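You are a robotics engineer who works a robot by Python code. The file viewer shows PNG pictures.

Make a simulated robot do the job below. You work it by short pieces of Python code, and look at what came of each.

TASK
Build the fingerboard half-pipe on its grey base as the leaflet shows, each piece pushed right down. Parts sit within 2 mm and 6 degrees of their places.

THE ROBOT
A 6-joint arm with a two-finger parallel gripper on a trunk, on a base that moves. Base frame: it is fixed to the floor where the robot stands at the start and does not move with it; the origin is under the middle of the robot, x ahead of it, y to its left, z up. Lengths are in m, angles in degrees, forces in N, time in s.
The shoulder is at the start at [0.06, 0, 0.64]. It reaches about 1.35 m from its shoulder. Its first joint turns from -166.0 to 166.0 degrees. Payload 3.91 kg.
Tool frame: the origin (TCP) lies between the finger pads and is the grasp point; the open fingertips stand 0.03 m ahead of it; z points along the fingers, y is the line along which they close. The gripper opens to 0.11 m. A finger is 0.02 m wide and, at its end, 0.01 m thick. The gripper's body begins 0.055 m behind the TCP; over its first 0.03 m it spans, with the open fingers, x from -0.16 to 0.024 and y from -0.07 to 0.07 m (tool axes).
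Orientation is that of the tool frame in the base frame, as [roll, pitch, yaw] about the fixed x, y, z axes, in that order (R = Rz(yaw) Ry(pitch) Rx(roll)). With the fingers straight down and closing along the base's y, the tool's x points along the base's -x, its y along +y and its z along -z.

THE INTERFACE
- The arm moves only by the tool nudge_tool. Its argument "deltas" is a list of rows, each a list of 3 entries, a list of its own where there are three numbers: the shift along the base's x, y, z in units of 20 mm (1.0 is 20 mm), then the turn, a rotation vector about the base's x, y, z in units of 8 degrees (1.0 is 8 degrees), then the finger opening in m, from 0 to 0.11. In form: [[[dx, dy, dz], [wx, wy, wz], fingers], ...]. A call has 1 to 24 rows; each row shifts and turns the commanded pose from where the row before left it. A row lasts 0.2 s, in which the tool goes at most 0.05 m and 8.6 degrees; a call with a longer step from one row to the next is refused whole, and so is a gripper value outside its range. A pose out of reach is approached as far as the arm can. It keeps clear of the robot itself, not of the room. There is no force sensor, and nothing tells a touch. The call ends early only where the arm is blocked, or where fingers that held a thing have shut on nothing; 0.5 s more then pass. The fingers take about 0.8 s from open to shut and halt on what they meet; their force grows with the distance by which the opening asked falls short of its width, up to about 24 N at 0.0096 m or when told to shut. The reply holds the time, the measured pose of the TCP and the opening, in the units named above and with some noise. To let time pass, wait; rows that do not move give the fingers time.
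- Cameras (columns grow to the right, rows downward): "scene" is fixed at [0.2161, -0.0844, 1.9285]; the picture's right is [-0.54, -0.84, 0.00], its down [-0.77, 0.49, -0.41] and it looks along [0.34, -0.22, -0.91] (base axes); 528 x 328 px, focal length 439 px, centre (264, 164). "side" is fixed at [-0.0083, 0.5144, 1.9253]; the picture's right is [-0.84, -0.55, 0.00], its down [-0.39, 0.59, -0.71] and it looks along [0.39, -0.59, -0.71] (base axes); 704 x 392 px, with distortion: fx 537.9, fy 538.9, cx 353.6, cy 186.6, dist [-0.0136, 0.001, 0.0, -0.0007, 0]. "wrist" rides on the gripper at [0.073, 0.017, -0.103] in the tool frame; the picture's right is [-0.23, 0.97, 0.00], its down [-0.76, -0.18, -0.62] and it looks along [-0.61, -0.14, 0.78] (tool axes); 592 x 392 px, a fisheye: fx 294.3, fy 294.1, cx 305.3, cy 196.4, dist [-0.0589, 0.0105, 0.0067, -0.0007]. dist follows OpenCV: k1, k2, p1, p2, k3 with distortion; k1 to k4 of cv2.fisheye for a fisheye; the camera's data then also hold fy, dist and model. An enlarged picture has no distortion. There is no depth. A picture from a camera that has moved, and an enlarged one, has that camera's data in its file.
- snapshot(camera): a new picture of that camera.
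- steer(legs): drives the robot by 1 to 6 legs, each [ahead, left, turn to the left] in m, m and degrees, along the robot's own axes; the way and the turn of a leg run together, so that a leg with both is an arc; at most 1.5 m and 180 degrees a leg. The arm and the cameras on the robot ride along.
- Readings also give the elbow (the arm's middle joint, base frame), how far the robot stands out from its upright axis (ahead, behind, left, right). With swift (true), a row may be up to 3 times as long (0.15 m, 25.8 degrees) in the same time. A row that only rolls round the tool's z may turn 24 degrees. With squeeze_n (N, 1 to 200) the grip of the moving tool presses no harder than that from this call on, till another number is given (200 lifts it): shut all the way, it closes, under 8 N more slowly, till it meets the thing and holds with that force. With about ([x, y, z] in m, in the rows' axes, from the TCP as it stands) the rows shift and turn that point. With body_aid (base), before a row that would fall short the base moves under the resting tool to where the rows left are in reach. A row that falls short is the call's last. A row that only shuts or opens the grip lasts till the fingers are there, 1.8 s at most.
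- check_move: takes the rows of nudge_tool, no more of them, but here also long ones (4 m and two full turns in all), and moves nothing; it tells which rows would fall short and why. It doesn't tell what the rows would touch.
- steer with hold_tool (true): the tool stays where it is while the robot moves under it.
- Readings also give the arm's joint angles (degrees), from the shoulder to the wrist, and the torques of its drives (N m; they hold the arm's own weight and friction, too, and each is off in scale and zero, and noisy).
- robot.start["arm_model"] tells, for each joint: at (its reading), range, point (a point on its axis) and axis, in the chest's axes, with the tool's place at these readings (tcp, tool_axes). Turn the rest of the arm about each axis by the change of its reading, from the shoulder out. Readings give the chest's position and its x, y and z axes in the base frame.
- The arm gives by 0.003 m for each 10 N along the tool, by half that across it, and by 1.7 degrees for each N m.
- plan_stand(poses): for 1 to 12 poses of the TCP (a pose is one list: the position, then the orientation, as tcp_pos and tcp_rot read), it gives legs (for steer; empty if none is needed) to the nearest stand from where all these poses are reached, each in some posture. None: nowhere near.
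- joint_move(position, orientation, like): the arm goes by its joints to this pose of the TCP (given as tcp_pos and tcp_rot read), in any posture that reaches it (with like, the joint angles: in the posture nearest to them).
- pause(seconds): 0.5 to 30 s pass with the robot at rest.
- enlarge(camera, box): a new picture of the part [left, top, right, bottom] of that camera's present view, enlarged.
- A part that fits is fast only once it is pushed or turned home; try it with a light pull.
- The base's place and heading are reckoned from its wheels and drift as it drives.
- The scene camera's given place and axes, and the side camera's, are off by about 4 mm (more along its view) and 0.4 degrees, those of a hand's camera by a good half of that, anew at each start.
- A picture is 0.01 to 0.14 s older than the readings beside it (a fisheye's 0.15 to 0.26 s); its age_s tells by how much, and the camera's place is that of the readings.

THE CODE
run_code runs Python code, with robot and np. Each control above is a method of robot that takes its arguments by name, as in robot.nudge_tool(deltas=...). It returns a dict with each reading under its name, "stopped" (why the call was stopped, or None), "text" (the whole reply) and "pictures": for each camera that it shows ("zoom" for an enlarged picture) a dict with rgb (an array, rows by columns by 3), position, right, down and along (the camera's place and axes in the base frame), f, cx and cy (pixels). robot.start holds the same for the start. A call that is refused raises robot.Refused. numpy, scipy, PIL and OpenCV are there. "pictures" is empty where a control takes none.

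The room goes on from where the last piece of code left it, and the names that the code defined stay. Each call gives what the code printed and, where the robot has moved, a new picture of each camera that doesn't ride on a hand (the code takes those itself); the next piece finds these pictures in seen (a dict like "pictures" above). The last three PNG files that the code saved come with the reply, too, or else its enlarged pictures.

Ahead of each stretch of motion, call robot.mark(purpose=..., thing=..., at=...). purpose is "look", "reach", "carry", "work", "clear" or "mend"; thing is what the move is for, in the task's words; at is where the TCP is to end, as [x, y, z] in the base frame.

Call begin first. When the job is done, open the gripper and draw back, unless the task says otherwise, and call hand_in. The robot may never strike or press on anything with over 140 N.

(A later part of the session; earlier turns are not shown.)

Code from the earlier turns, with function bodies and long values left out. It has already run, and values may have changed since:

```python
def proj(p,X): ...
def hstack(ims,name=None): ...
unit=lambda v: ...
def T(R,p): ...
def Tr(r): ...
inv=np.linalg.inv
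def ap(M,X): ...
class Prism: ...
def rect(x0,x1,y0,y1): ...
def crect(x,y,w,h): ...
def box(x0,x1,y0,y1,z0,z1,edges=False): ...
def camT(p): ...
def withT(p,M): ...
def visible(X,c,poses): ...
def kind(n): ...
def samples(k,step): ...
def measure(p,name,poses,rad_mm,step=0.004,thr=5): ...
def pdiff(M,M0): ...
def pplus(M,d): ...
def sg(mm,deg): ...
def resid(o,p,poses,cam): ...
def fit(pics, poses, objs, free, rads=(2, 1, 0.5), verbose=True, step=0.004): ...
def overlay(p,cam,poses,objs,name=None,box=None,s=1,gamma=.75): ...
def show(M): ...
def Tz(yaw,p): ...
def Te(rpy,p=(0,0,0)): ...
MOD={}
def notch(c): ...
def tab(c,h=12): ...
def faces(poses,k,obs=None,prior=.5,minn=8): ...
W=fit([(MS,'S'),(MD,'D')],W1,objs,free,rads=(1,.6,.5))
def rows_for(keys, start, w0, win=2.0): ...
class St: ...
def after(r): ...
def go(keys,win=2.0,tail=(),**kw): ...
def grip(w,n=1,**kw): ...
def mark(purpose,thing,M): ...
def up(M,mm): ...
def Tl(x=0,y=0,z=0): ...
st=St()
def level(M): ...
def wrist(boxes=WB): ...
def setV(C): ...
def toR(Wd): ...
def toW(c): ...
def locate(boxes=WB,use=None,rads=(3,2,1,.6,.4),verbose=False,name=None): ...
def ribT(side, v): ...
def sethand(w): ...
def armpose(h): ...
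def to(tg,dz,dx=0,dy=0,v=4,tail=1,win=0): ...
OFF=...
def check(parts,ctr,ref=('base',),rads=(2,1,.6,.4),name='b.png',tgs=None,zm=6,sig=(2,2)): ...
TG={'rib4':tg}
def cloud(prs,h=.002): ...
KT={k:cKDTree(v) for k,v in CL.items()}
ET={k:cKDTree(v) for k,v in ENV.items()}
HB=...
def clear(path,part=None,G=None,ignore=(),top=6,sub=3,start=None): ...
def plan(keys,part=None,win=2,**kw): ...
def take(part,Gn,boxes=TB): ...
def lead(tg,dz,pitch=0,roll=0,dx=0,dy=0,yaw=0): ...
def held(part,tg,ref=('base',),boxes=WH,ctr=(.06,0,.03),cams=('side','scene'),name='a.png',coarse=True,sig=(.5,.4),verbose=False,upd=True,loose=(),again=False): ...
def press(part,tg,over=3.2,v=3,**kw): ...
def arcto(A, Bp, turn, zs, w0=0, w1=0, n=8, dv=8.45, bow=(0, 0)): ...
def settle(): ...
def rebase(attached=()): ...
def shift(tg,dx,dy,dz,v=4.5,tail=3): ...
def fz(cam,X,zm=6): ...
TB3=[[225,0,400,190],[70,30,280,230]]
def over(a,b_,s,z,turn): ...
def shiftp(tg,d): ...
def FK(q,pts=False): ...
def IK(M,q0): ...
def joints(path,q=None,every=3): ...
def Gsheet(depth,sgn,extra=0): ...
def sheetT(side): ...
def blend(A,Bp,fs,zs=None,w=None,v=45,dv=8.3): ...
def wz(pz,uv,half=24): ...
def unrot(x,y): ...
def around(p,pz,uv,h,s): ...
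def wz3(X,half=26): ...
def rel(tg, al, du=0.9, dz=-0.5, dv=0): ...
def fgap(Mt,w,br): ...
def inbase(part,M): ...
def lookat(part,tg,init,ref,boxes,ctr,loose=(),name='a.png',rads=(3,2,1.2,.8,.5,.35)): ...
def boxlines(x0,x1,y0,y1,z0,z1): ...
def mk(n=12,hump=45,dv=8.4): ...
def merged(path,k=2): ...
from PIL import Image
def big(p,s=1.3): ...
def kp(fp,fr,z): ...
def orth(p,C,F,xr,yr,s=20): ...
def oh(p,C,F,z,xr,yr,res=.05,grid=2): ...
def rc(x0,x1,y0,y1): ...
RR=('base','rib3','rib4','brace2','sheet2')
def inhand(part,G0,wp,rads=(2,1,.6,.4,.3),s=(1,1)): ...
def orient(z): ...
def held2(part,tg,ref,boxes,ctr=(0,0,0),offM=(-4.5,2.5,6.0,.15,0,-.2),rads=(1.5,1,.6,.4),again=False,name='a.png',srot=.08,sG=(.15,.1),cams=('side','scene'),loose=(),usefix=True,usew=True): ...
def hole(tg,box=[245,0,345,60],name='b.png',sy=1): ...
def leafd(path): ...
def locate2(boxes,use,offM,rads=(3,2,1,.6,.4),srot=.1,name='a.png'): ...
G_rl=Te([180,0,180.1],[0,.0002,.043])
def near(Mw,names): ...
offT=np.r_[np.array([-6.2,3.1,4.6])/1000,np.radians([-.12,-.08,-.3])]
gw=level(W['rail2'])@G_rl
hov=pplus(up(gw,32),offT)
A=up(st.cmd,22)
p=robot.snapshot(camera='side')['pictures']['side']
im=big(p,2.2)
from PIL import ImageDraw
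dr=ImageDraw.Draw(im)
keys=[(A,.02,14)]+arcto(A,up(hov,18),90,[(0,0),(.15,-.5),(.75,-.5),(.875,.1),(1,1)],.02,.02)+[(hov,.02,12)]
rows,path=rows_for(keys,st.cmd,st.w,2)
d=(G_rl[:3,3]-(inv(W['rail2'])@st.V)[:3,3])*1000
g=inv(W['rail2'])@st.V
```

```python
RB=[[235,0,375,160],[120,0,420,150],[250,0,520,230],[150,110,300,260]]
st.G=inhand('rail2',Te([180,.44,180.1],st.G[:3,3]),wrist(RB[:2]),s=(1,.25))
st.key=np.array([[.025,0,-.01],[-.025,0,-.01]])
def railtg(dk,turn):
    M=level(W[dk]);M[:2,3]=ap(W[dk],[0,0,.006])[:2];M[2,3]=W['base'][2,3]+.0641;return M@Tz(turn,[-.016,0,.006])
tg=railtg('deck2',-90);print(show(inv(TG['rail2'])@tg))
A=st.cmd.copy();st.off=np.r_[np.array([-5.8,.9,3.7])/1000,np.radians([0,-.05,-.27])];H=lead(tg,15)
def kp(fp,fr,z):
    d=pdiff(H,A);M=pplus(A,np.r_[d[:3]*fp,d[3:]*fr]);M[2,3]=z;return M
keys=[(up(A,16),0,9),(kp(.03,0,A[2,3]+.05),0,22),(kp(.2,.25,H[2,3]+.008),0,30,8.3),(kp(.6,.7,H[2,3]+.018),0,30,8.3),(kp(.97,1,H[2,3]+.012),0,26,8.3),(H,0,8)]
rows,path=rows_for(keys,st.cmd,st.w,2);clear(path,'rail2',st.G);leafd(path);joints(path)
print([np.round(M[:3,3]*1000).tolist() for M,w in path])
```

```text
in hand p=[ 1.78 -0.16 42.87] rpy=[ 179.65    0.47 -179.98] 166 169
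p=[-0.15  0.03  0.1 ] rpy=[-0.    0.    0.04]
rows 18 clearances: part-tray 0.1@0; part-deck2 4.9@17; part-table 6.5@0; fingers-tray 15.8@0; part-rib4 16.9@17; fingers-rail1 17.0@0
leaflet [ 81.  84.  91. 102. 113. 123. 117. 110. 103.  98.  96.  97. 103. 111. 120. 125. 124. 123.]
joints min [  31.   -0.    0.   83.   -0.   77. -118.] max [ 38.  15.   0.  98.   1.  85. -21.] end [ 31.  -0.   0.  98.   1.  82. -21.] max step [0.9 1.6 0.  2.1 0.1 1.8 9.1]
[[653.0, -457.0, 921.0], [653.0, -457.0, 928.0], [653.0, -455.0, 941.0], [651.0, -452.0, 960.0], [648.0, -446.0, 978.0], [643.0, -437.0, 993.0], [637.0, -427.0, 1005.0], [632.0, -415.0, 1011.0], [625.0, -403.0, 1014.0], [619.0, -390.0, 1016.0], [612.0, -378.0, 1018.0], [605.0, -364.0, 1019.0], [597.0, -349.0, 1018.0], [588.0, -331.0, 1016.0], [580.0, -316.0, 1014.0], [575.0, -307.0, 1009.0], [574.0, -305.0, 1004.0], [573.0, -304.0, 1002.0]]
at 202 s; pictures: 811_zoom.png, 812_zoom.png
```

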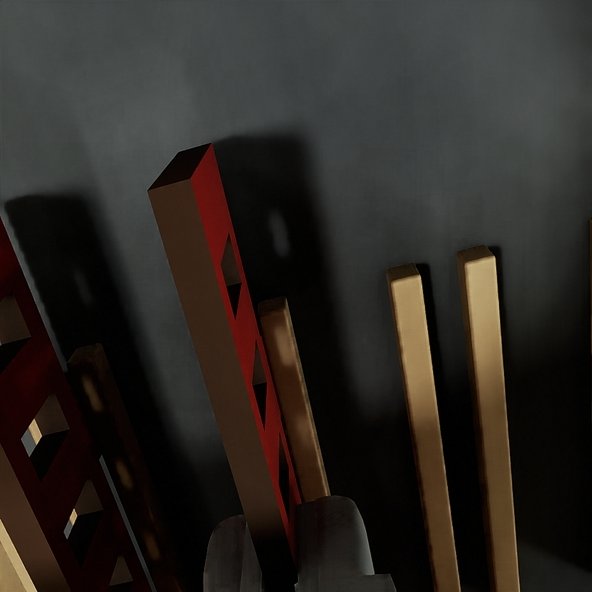

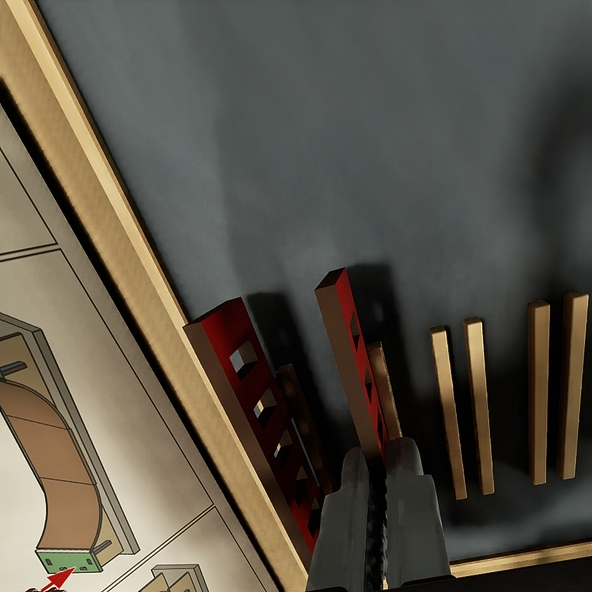

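```python
st.G[2,3]=.0433;H=lead(tg,15);keys[-1]=(H,0,8)
mark('carry','red rail',lead(tg,0));go(keys,tail=[0]*3)
RD=RR+('deck2',)
held2('rail2',tg,RD,RB,ctr=(0,0,0),offM=(-4.7,3.2,6,0,-.1,-.25),rads=(2.5,1.5,1,.6,.4),sG=(.6,.3))
overlay(st.pf[0][0],'D',st.Wt,['deck2','rail2'],name='b.png',s=2.5)
```

```text
t=207.0 tcp [0.5738, -0.3026, 1.0039] [179.9, 0.6, 170.3] w 0.004 err mm [0.43 1.26 1.65] deg [-0.26 -0.03 -0.35] 
   j [30.7, -0.4, 0.0, 97.5, 0.4, 82.2, -21.1] tq [-0.49, -27.17, -1.17, -19.61, 0.35, -0.2, 0.05]
offM [-4.68  3.94  5.71] [-0.19 -0.05 -0.37] off [-5.11  2.68  4.06] [ 0.08 -0.02 -0.02] C.base 212/219 C.rib4 3/14 C.brace2 2/2 C.sheet2 193/239 C.deck2 152/174 C.rail2 271/277 C.rib3 0/1 D.base 11/11 D.rib3 4/4 D.rib4 13/16 D.brace2 10/10 D.sheet2 58/58 D.deck2 86/93 D.rail2 144/146 S.base 4/4 S.sheet2 12/12
  tool in part p=[ 1.69  0.2  43.85] rpy=[-179.9     0.21 -179.94]
  PART in target p=[-0.07 -1.92 14.08] rpy=[ 0.38 -0.31 -0.29] keys [[-0.02, -1.98, 14.22], [-0.02, -1.72, 13.94]]
at 207 s; pictures: scene, side, a.png, b.png
```

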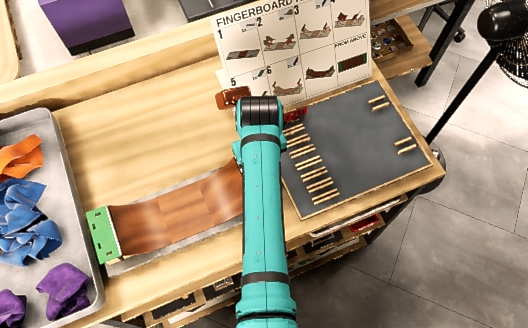

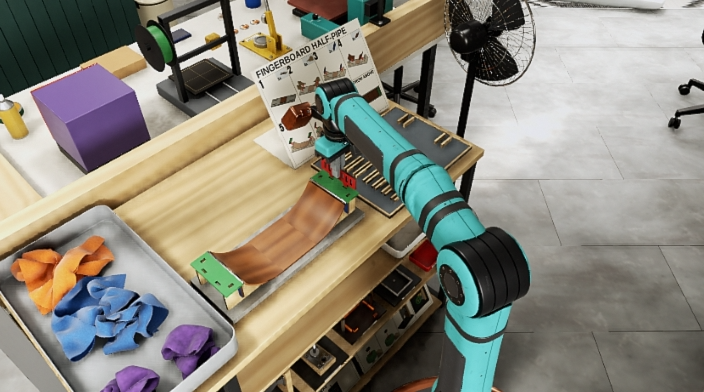

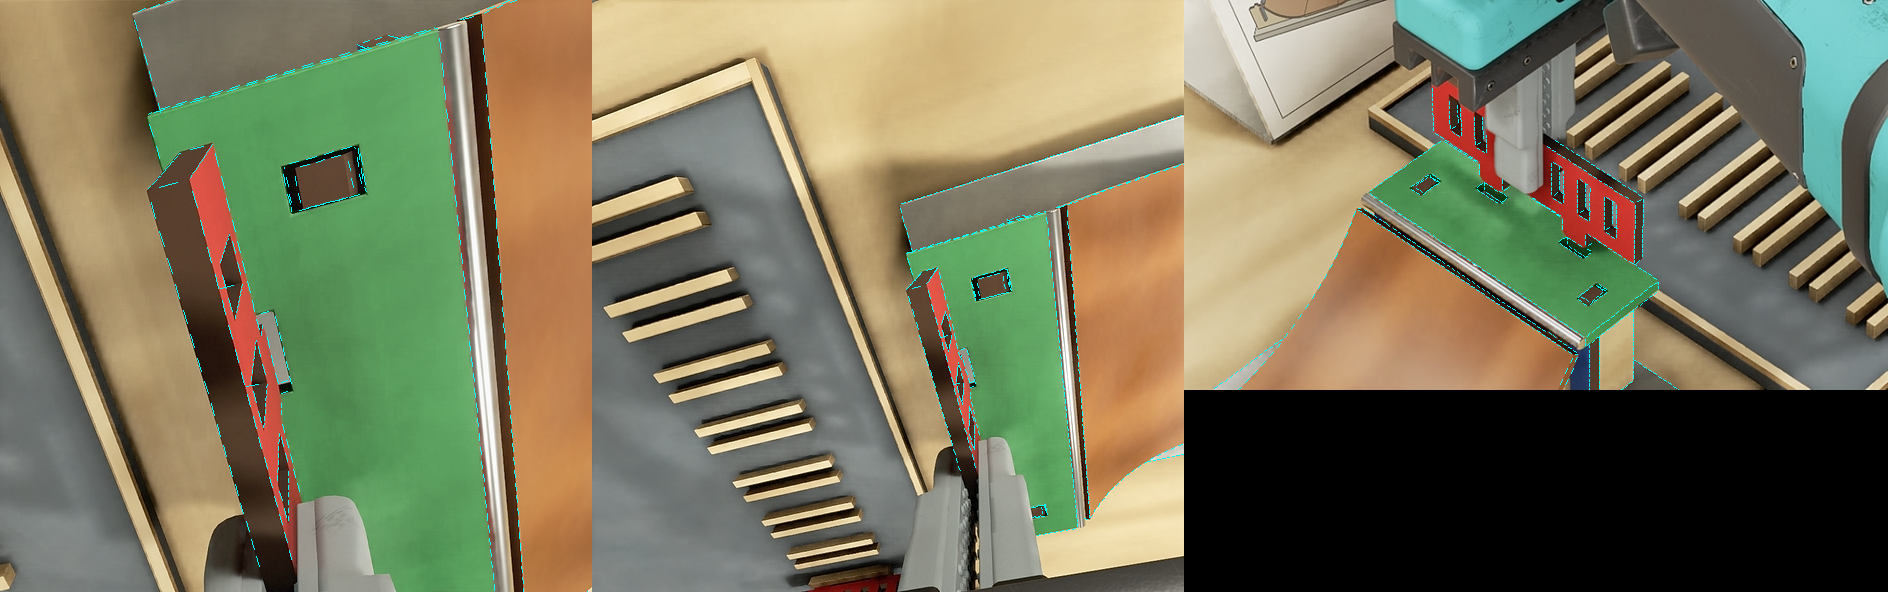

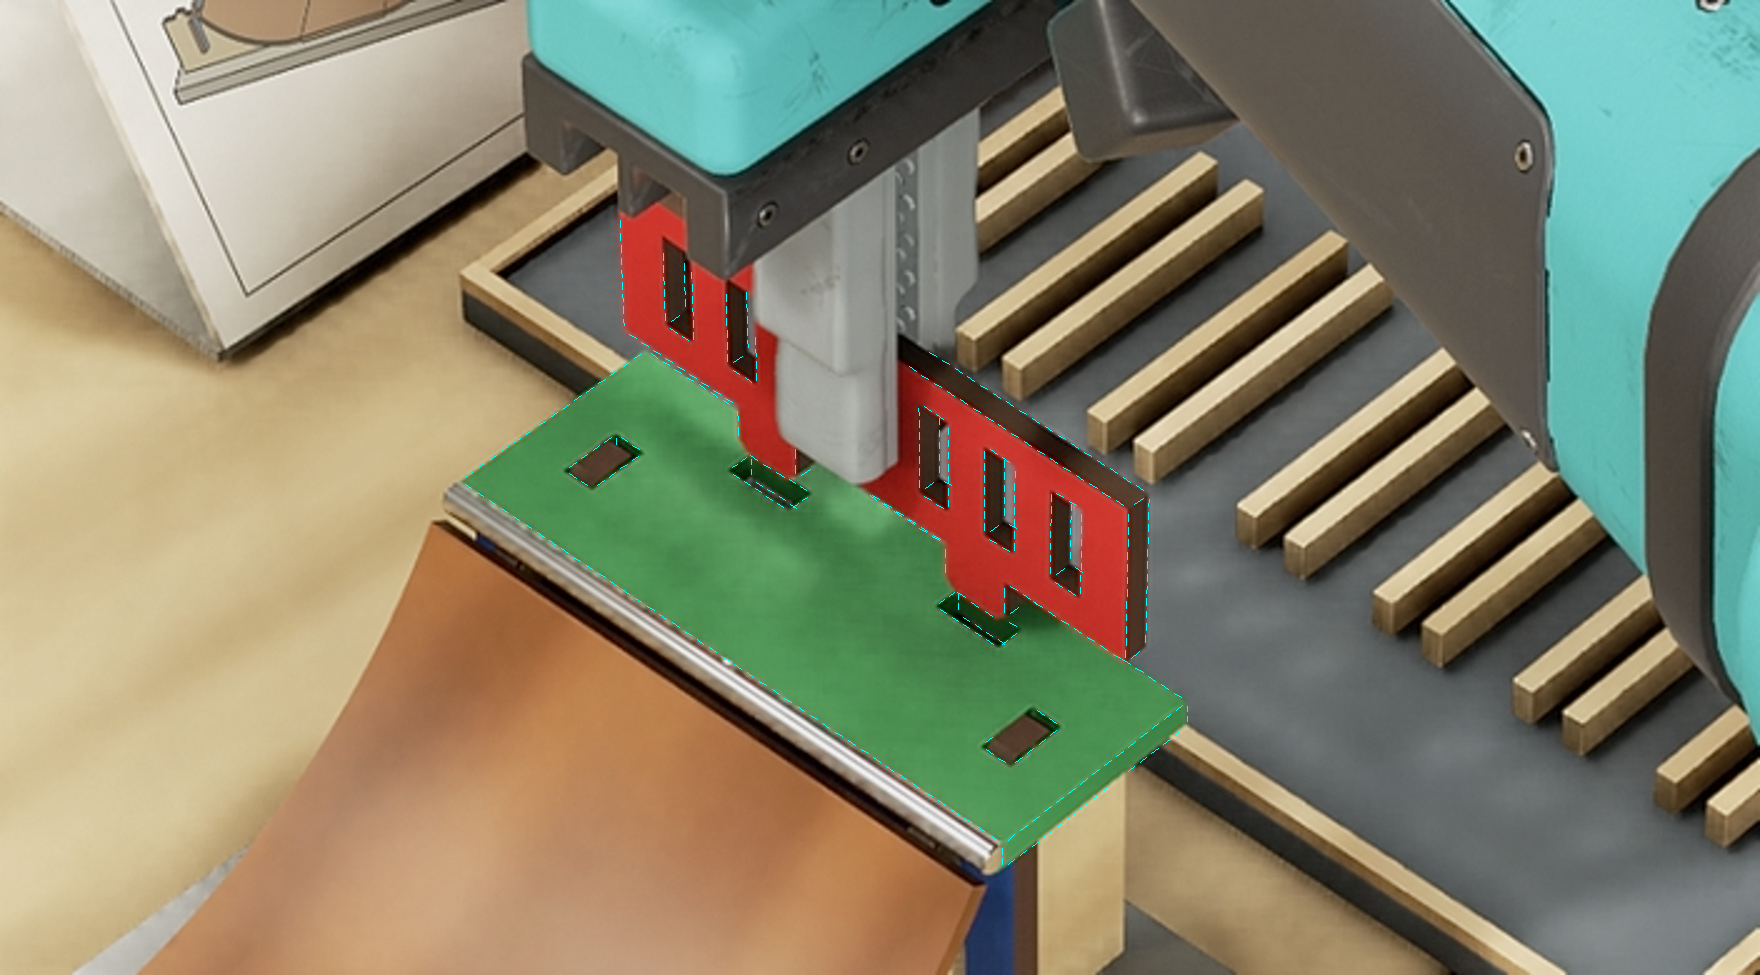

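```python
st.G=inv(W['rail2'])@st.V
held2('rail2',tg,RD,RB,again=True,offM=(-4.7,3.9,5.7,-.1,-.1,-.3),rads=(1,.6,.4,.3),sG=(.6,.3),name=None)
st.G=inv(W['rail2'])@st.V
e=(ap(inv(tg)@W['rail2'],st.key)-st.key).mean(0)*1000
relax=tg[:3,:3].T@(st.off[:3]*1000-np.array([-5.9,1.45,3.85]));print(e,relax)
shift(tg,*(np.array([0,0,11.2])-e-.8*relax),v=3.5)
held2('rail2',tg,RD,RB,offM=(-4.7,3.5,5.8,-.1,-.1,-.3),rads=(2,1.5,1,.6,.4),sG=(.3,.2))
```

```text
offM [-4.68  3.95  5.71] [-0.19 -0.05 -0.38] off [-5.12  2.69  4.06] [ 0.07 -0.02 -0.02] C.base 212/219 C.rib4 3/12 C.brace2 2/2 C.sheet2 194/239 C.deck2 153/175 C.rail2 267/274 C.rib3 2/5 D.base 11/11 D.rib3 4/4 D.rib4 13/16 D.brace2 10/10 D.sheet2 58/58 D.deck2 86/93 D.rail2 147/149 S.base 4/4 S.sheet2 13/13
  tool in part p=[ 1.7   0.2  43.86] rpy=[-179.89    0.17 -179.94]
  PART in target p=[-0.04 -1.93 14.06] rpy=[ 0.39 -0.35 -0.29] keys [[0.02, -1.99, 14.22], [0.02, -1.74, 13.91]]
[ 0.0202 -1.8628 14.0645] [0.5776 1.3526 0.2146]
t=207.9 tcp [0.574, -0.3025, 1.0001] [179.7, 0.6, 170.3] w 0.004 err mm [0.99 0.51 0.88] deg [-0.07 -0.07 -0.35] 
   j [30.7, -0.3, 0.0, 97.7, 0.5, 82.0, -21.1] tq [-1.27, -27.85, -1.05, -19.46, 0.24, -0.36, 0.12]
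offM [-4.35  3.26  4.61] [ 0.07 -0.08 -0.27] off [-5.34  2.75  3.72] [ 0.14 -0.01  0.08] C.base 205/214 C.rib4 6/17 C.brace2 3/3 C.sheet2 190/239 C.deck2 144/182 C.rail2 269/272 C.rib3 2/4 D.base 15/15 D.rib3 4/5 D.rib4 15/17 D.brace2 12/12 D.sheet2 60/60 D.deck2 71/76 D.rail2 145/145 S.base 4/4 S.sheet2 14/14
  tool in part p=[ 1.69  0.15 43.57] rpy=[-179.89    0.34 -179.95]
  PART in target p=[-0.41 -1.17 11.67] rpy=[ 0.32 -0.19 -0.38] keys [[-0.38, -1.27, 11.75], [-0.38, -0.95, 11.58]]
at 208 s; pictures: scene, side, a.png
```

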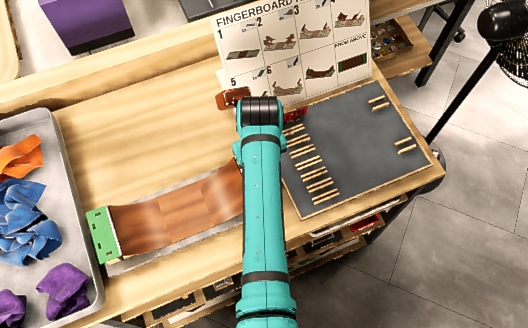

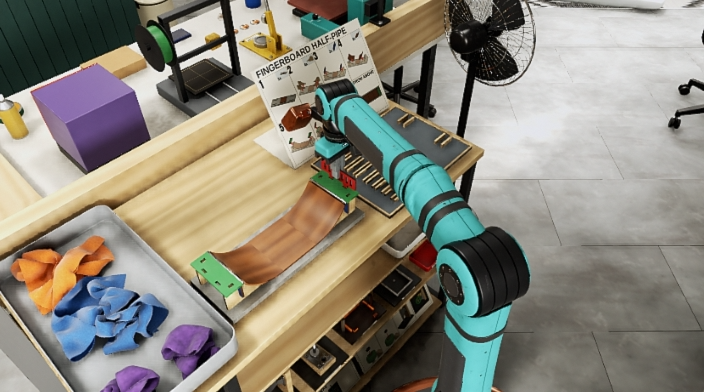

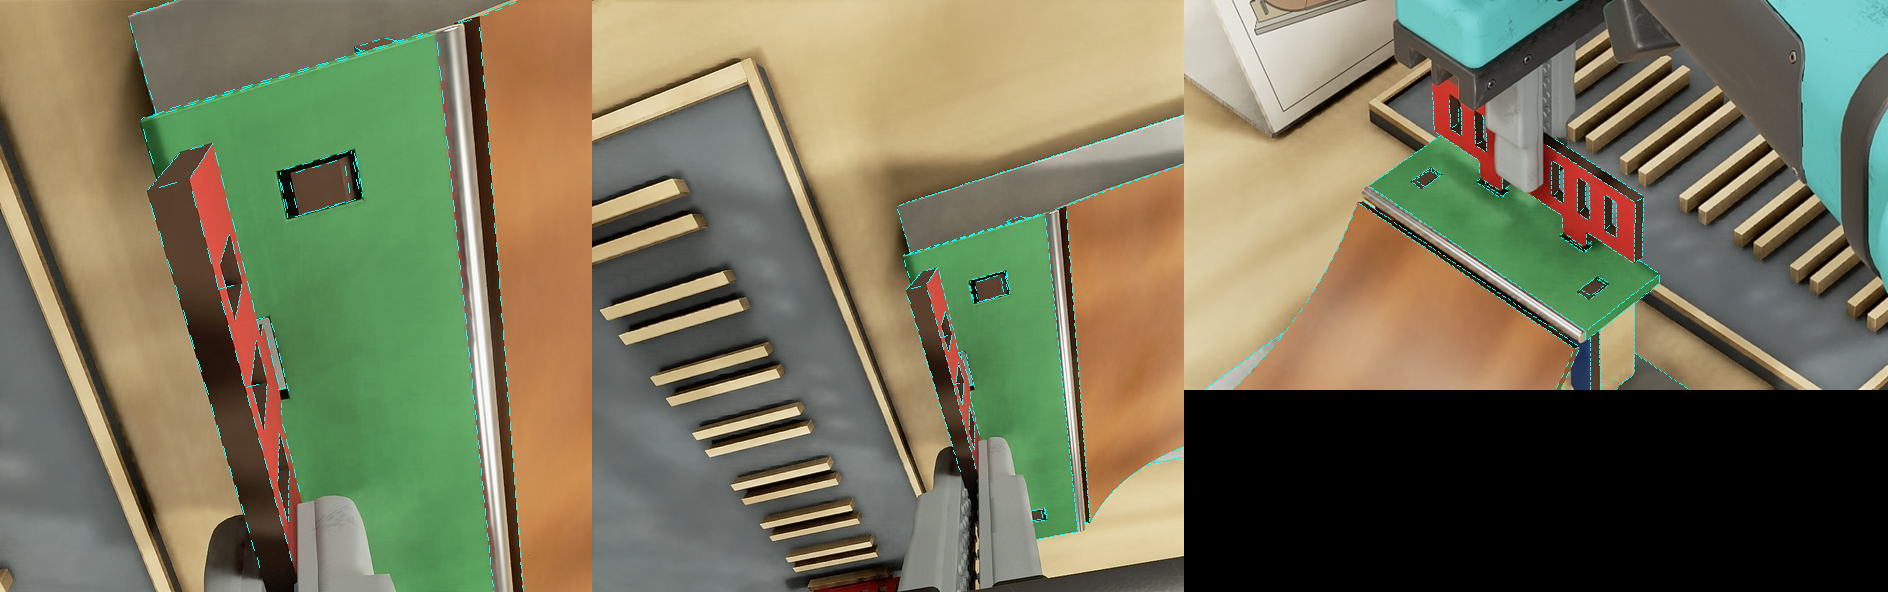

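```python
shift(tg,.35,1.1,-1.1,v=3.5)
held2('rail2',tg,RD,RB,offM=(-4.6,3.4,5.4,-.05,-.1,-.3),rads=(2,1.5,1,.6,.4),sG=(.3,.2),loose=('deck2',))
print('vs deck',show(inv(st.Wt['deck2']@Tz(-90,[-.016,0,.006]))@W['rail2']))
def closeup(tg,name='b.png',cam='side',k='D'):
    z=fz(cam,ap(tg,[0,0,0]));u,v=proj(withT(z,W[k]),ap(tg,[0,0,0.003]))[0]
    im=Image.fromarray((255*(z['rgb']/255.)**.7).astype(np.uint8)).crop((int(u-130),int(v-90),int(u+130),int(v+90))).resize((1300,900),Image.BICUBIC);im.save(name)
closeup(tg)
```

```text
t=208.8 tcp [0.5739, -0.3022, 1.001] [179.7, 0.6, 170.3] w 0.004 err mm [ 0.37 -0.22  2.88] deg [-0.07 -0.07 -0.35] 
   j [30.6, -0.3, 0.0, 97.8, 0.5, 81.9, -21.0] tq [-1.05, -28.35, -1.12, -19.34, 0.29, -0.4, 0.13]
offM [-5.31  2.72  6.46] [-0.2  -0.27 -0.31] off [-5.67  2.94  3.57] [-0.13 -0.21  0.04] C.base 203/217 C.rib4 3/13 C.brace2 3/3 C.sheet2 195/241 C.deck2 142/183 C.rail2 268/285 C.rib3 2/4 D.base 12/13 D.rib3 2/3 D.rib4 15/17 D.brace2 11/11 D.sheet2 56/56 D.deck2 64/73 D.rail2 157/160 S.base 5/5 S.sheet2 13/13
  tool in part p=[ 1.72  0.2  43.99] rpy=[-179.9     0.06 -179.96]
  PART in target p=[ 0.31 -0.08 10.3 ] rpy=[ 0.55 -0.24 -0.33] keys [[0.36, -0.13, 10.4], [0.36, 0.16, 10.19]]
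    deck2 p=[ 0.93 -0.27 -0.44] rpy=[-0.11 -0.16  0.  ]
vs deck p=[-0.08 -0.93 10.89] rpy=[ 0.39 -0.13 -0.29]
at 209 s; pictures: scene, side, a.png, b.png
```

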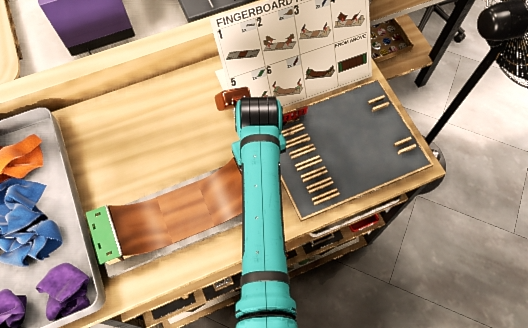

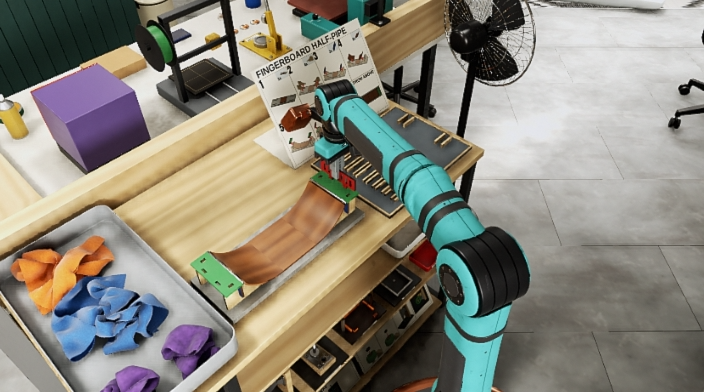

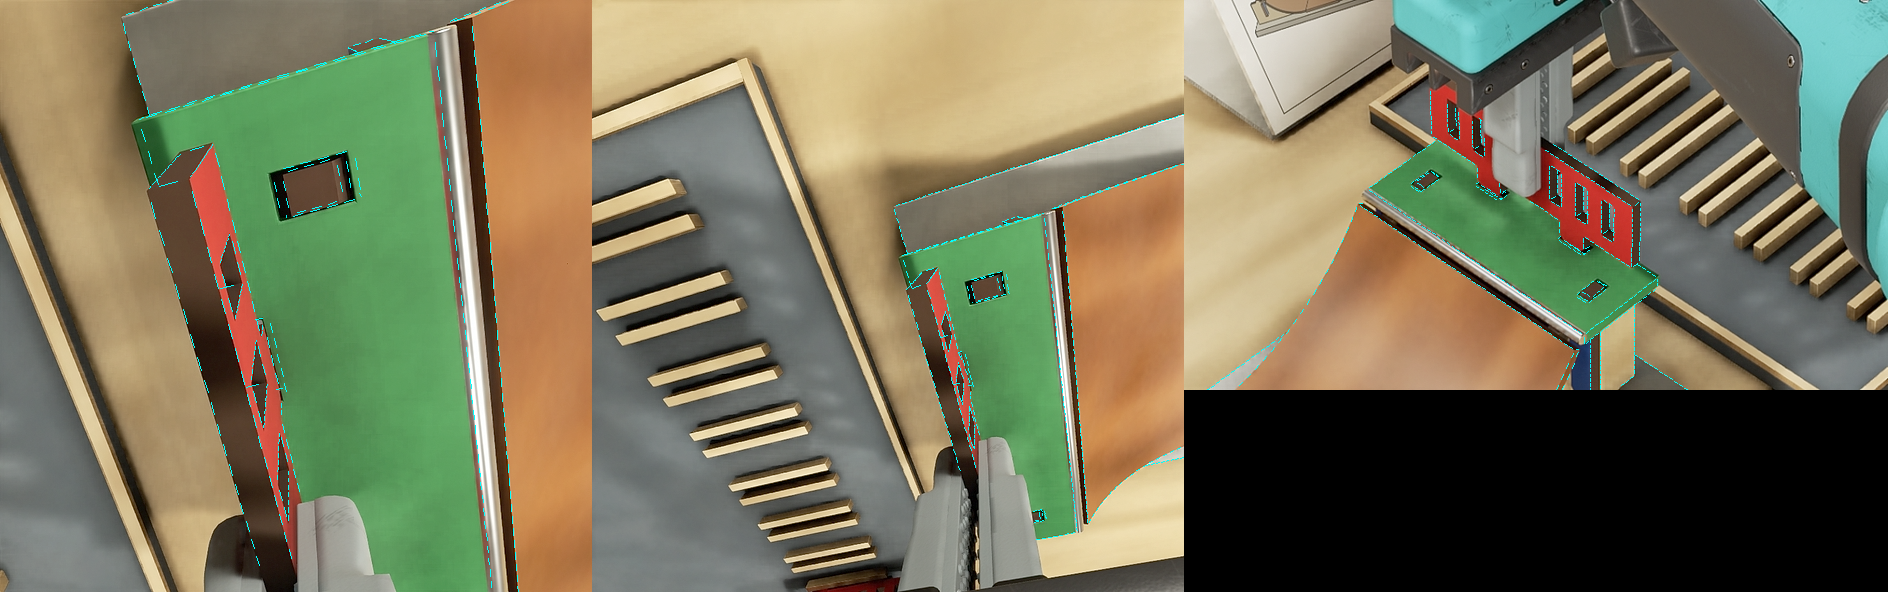

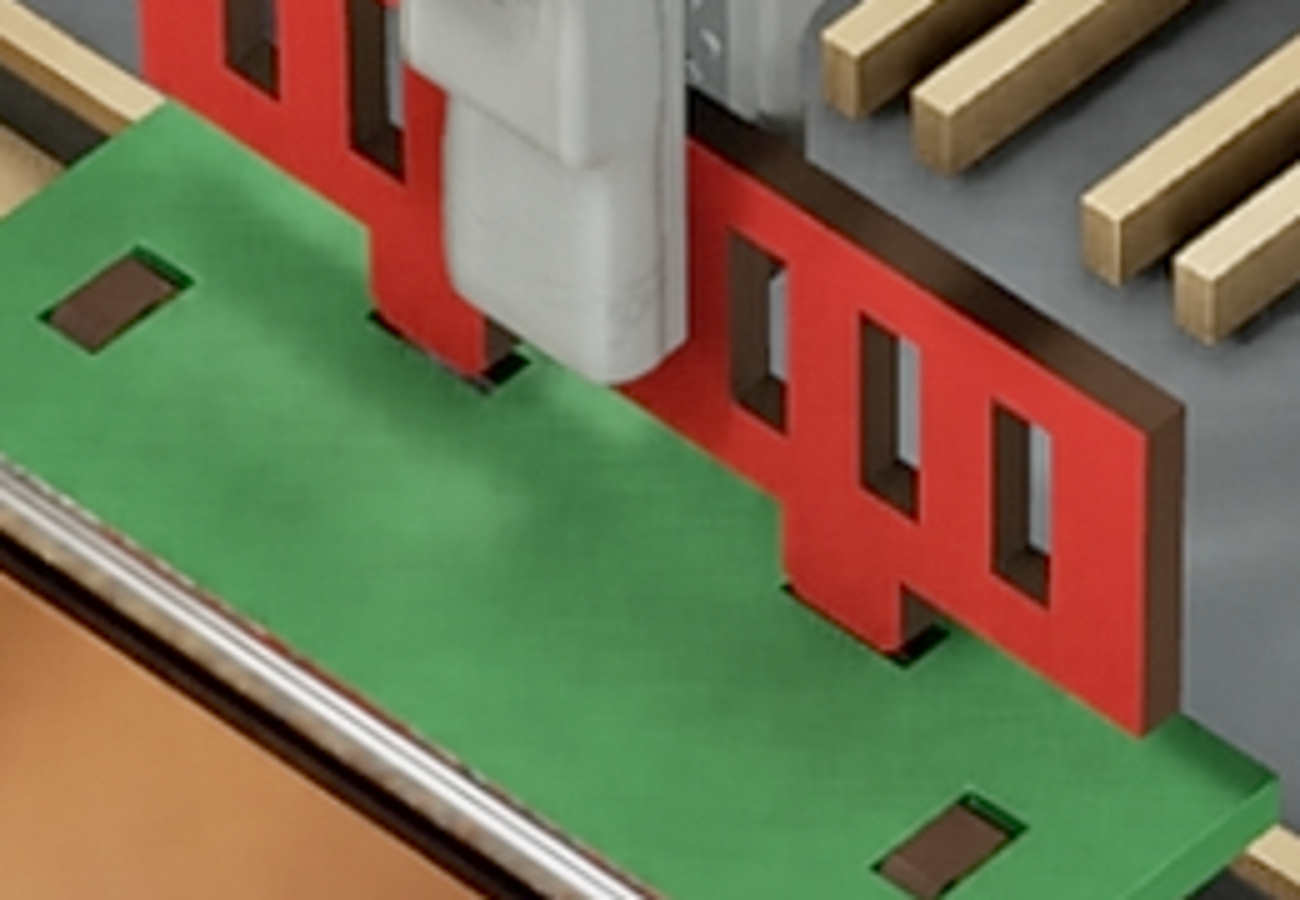

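```python
E=MOD['deck'][0].E;MOD['deck'][0].E=E[~(E[:,:,0]>.0207).all(1)]
st.G=Te([180.1,.3,180.05],[.0017,.00018,.0437])
held2('rail2',tg,RD,RB,again=True,offM=(-5.2,2.8,6.2,-.1,-.15,-.3),rads=(1,.6,.4,.3),sG=(.3,.2),loose=('deck2',))
print('vs deck',show(inv(st.Wt['deck2']@Tz(-90,[-.016,0,.006]))@W['rail2']))
held2('rail2',tg,('deck2',),RB,again=True,offM=(-5.2,2.8,6.2,-.1,-.15,-.3),rads=(1,.6,.4,.3),sG=(.3,.2))
```

```text
offM [-5.27  2.71  6.43] [-0.19 -0.26 -0.31] off [-5.63  2.93  3.55] [-0.12 -0.19  0.04] C.base 201/216 C.rib4 3/12 C.brace2 3/3 C.sheet2 197/240 C.deck2 105/119 C.rail2 259/273 C.rib3 0/1 D.base 12/13 D.rib3 3/4 D.rib4 14/17 D.brace2 11/11 D.sheet2 62/62 D.deck2 52/53 D.rail2 151/151 S.base 5/5 S.sheet2 13/13
  tool in part p=[ 1.7   0.2  43.99] rpy=[-179.9     0.06 -179.97]
  PART in target p=[ 0.3  -0.08 10.31] rpy=[ 0.54 -0.25 -0.32] keys [[0.34, -0.13, 10.42], [0.34, 0.16, 10.2]]
    deck2 p=[-0.08 -0.21 -0.1 ] rpy=[ 0.06 -0.47  0.24]
vs deck p=[-0.14  0.17 10.65] rpy=[ 0.07 -0.31 -0.52]
offM [-4.83  1.9   6.23] [ 0.02 -0.1  -0.31] off [-5.19  2.12  3.35] [ 0.09 -0.03  0.04] C.deck2 99/119 C.rail2 275/285 D.deck2 54/56 D.rail2 152/152
  tool in part p=[ 1.75  0.14 43.31] rpy=[-179.92    0.33 -179.91]
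  PART in target p=[-0.38  0.55 11.2 ] rpy=[ 0.34 -0.17 -0.38] keys [[-0.35, 0.44, 11.28], [-0.34, 0.78, 11.13]]
at 209 s; pictures: a.png
```

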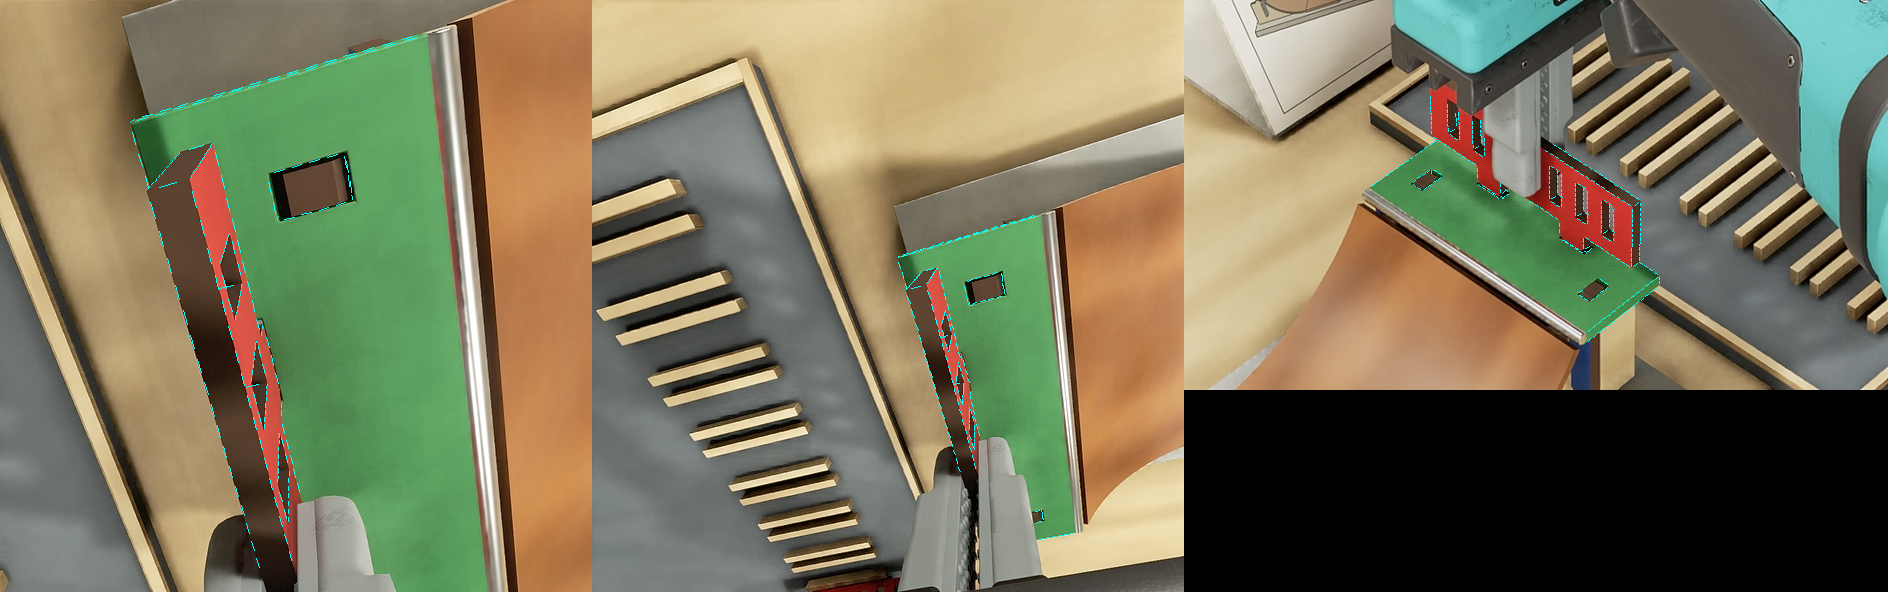

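```python
go([(shiftp(tg,[0,-.2,-1.2]),0,1.3),(shiftp(tg,[0,-.2,-3.8]),0,2.6)],win=0,tail=[0]*3)
held2('rail2',tg,RD,RB,offM=(-5,2.8,6,-.1,-.15,-.3),rads=(2,1.5,1,.6,.4),sG=(.3,.2));closeup(tg)
```

```text
t=209.9 tcp [0.5749, -0.3013, 0.997] [179.8, 0.6, 170.4] w 0.004 err mm [1.4  0.88 2.68] deg [-0.17 -0.05 -0.25] 
   j [30.5, -0.4, 0.0, 98.2, 0.4, 81.5, -21.0] tq [-1.66, -28.11, -0.99, -19.24, 0.57, -0.27, 0.16]
offM [-4.08  3.25  6.59] [-0.24 -0.17 -0.26] off [-5.48  2.37  3.9 ] [-0.07 -0.12 -0.01] C.base 185/204 C.rib4 8/16 C.brace2 3/3 C.sheet2 191/236 C.deck2 88/123 C.rail2 263/272 D.base 17/17 D.rib3 3/3 D.rib4 16/18 D.brace2 14/15 D.sheet2 62/62 D.deck2 49/53 D.rail2 140/140 S.base 4/4 S.sheet2 12/12
  tool in part p=[ 1.7   0.18 43.79] rpy=[-179.9     0.14 -179.98]
  PART in target p=[0.06 0.24 6.37] rpy=[ 0.51 -0.25 -0.26] keys [[0.1, 0.22, 6.48], [0.1, 0.44, 6.26]]
at 210 s; pictures: scene, side, a.png, b.png
```

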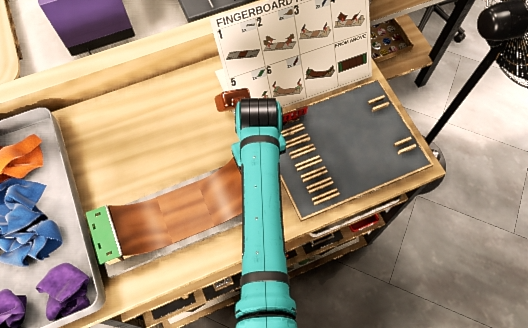

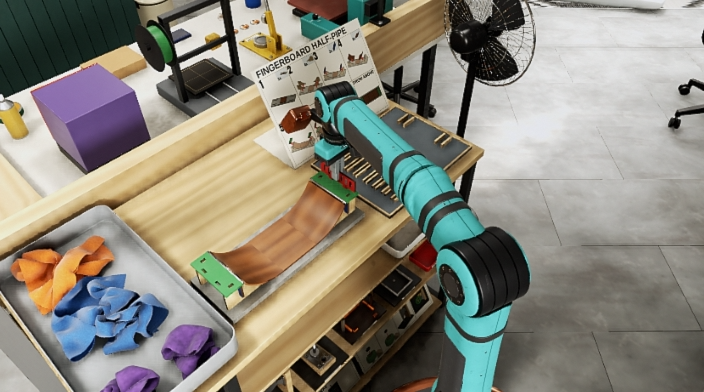

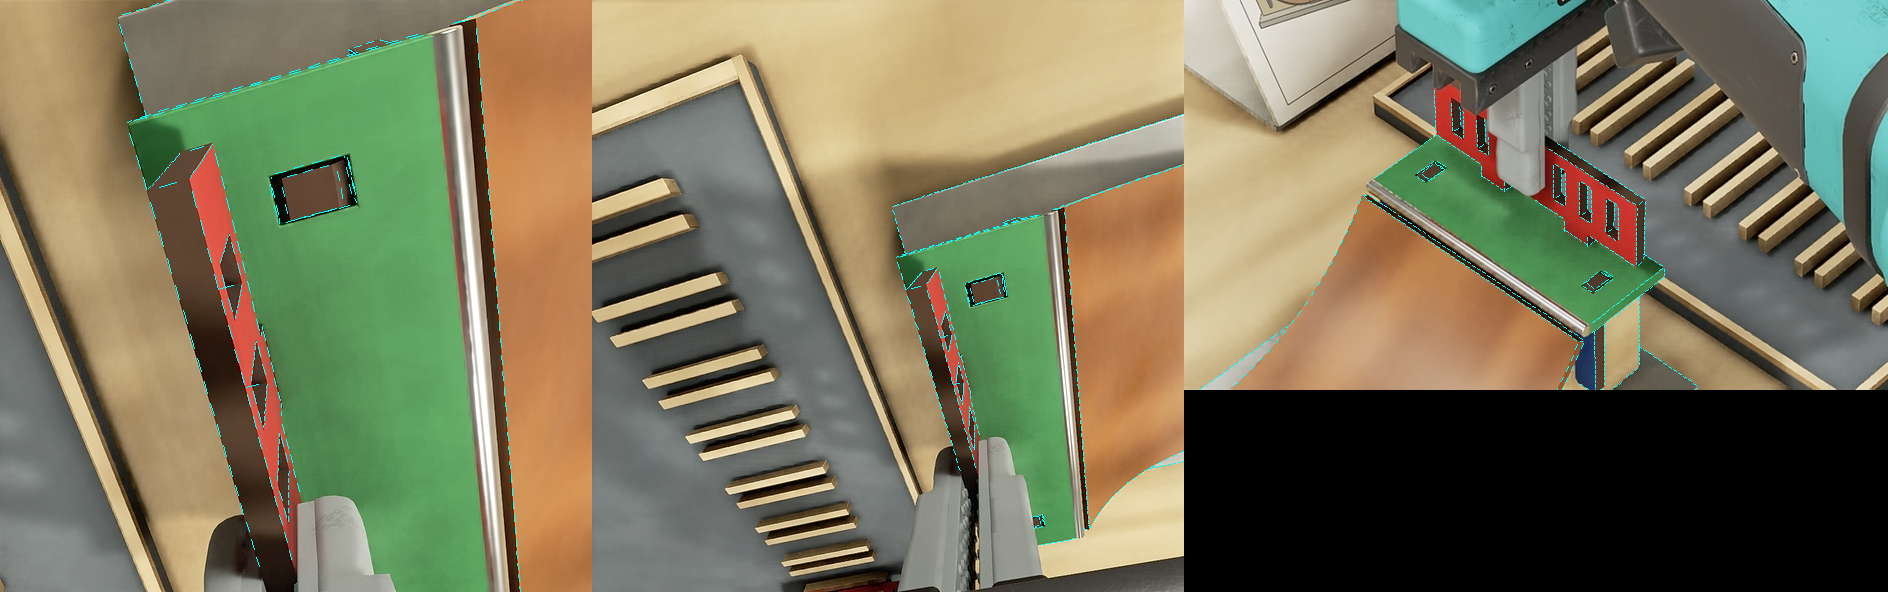

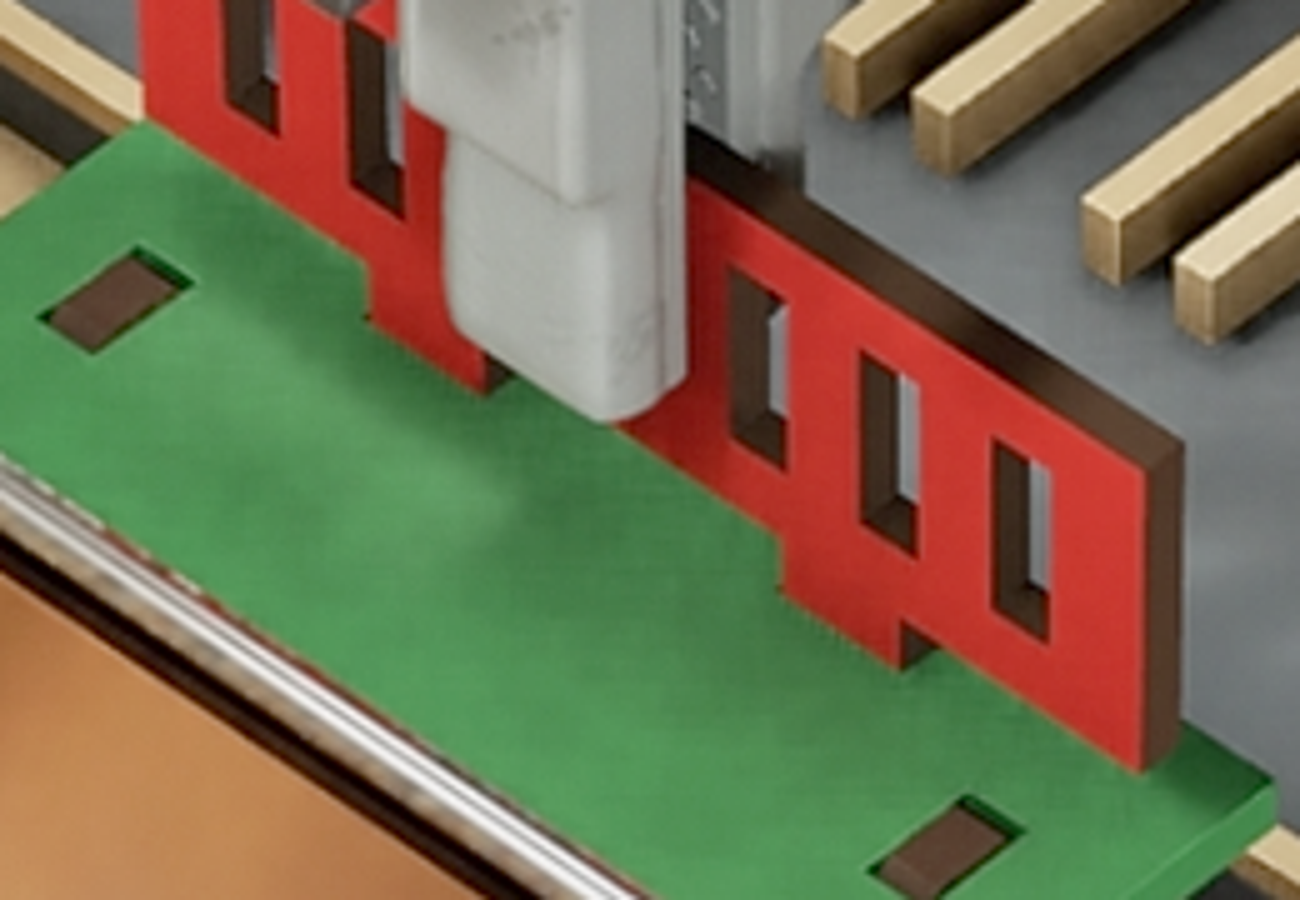

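```python
st.G=inv(W['rail2'])@st.V;OFF['Rrail']=st.off.copy()
mark('work','red rail',lead(tg,0))
shift(tg,0,-.3,-9.5,v=3)
held2('rail2',tg,RD,RB,offM=(-4.8,3,6,-.1,-.15,-.3),rads=(2,1.5,1,.6,.4),sG=(.4,.3));closeup(tg)
```

```text
t=211.4 tcp [0.5753, -0.301, 0.9902] [179.8, 0.4, 170.3] w 0.004 err mm [1.85 1.47 5.38] deg [-0.13  0.15 -0.35] 
   j [30.6, -0.2, 0.0, 98.8, 0.4, 80.9, -21.0] tq [-1.22, -23.46, -1.45, -15.73, 0.3, -0.28, 0.08]
offM [-4.66  2.35  5.61] [-0.15 -0.48 -0.34] off [-6.5   0.87  0.23] [-0.02 -0.63  0.01] C.base 158/172 C.rib4 4/15 C.brace2 0/2 C.sheet2 130/177 C.deck2 82/100 C.rail2 242/264 D.base 23/23 D.rib3 4/6 D.rib4 12/16 D.brace2 9/18 D.sheet2 64/64 D.deck2 13/45 D.rail2 64/70 S.base 5/5 S.sheet2 12/12
  tool in part p=[ 1.93  0.06 42.14] rpy=[ 179.94    0.22 -179.8 ]
  PART in target p=[0.18 1.47 2.21] rpy=[ 0.21  0.31 -0.47] keys [[0.12, 1.3, 2.07], [0.13, 1.71, 2.34]]
at 211 s; pictures: scene, side, a.png, b.png
```

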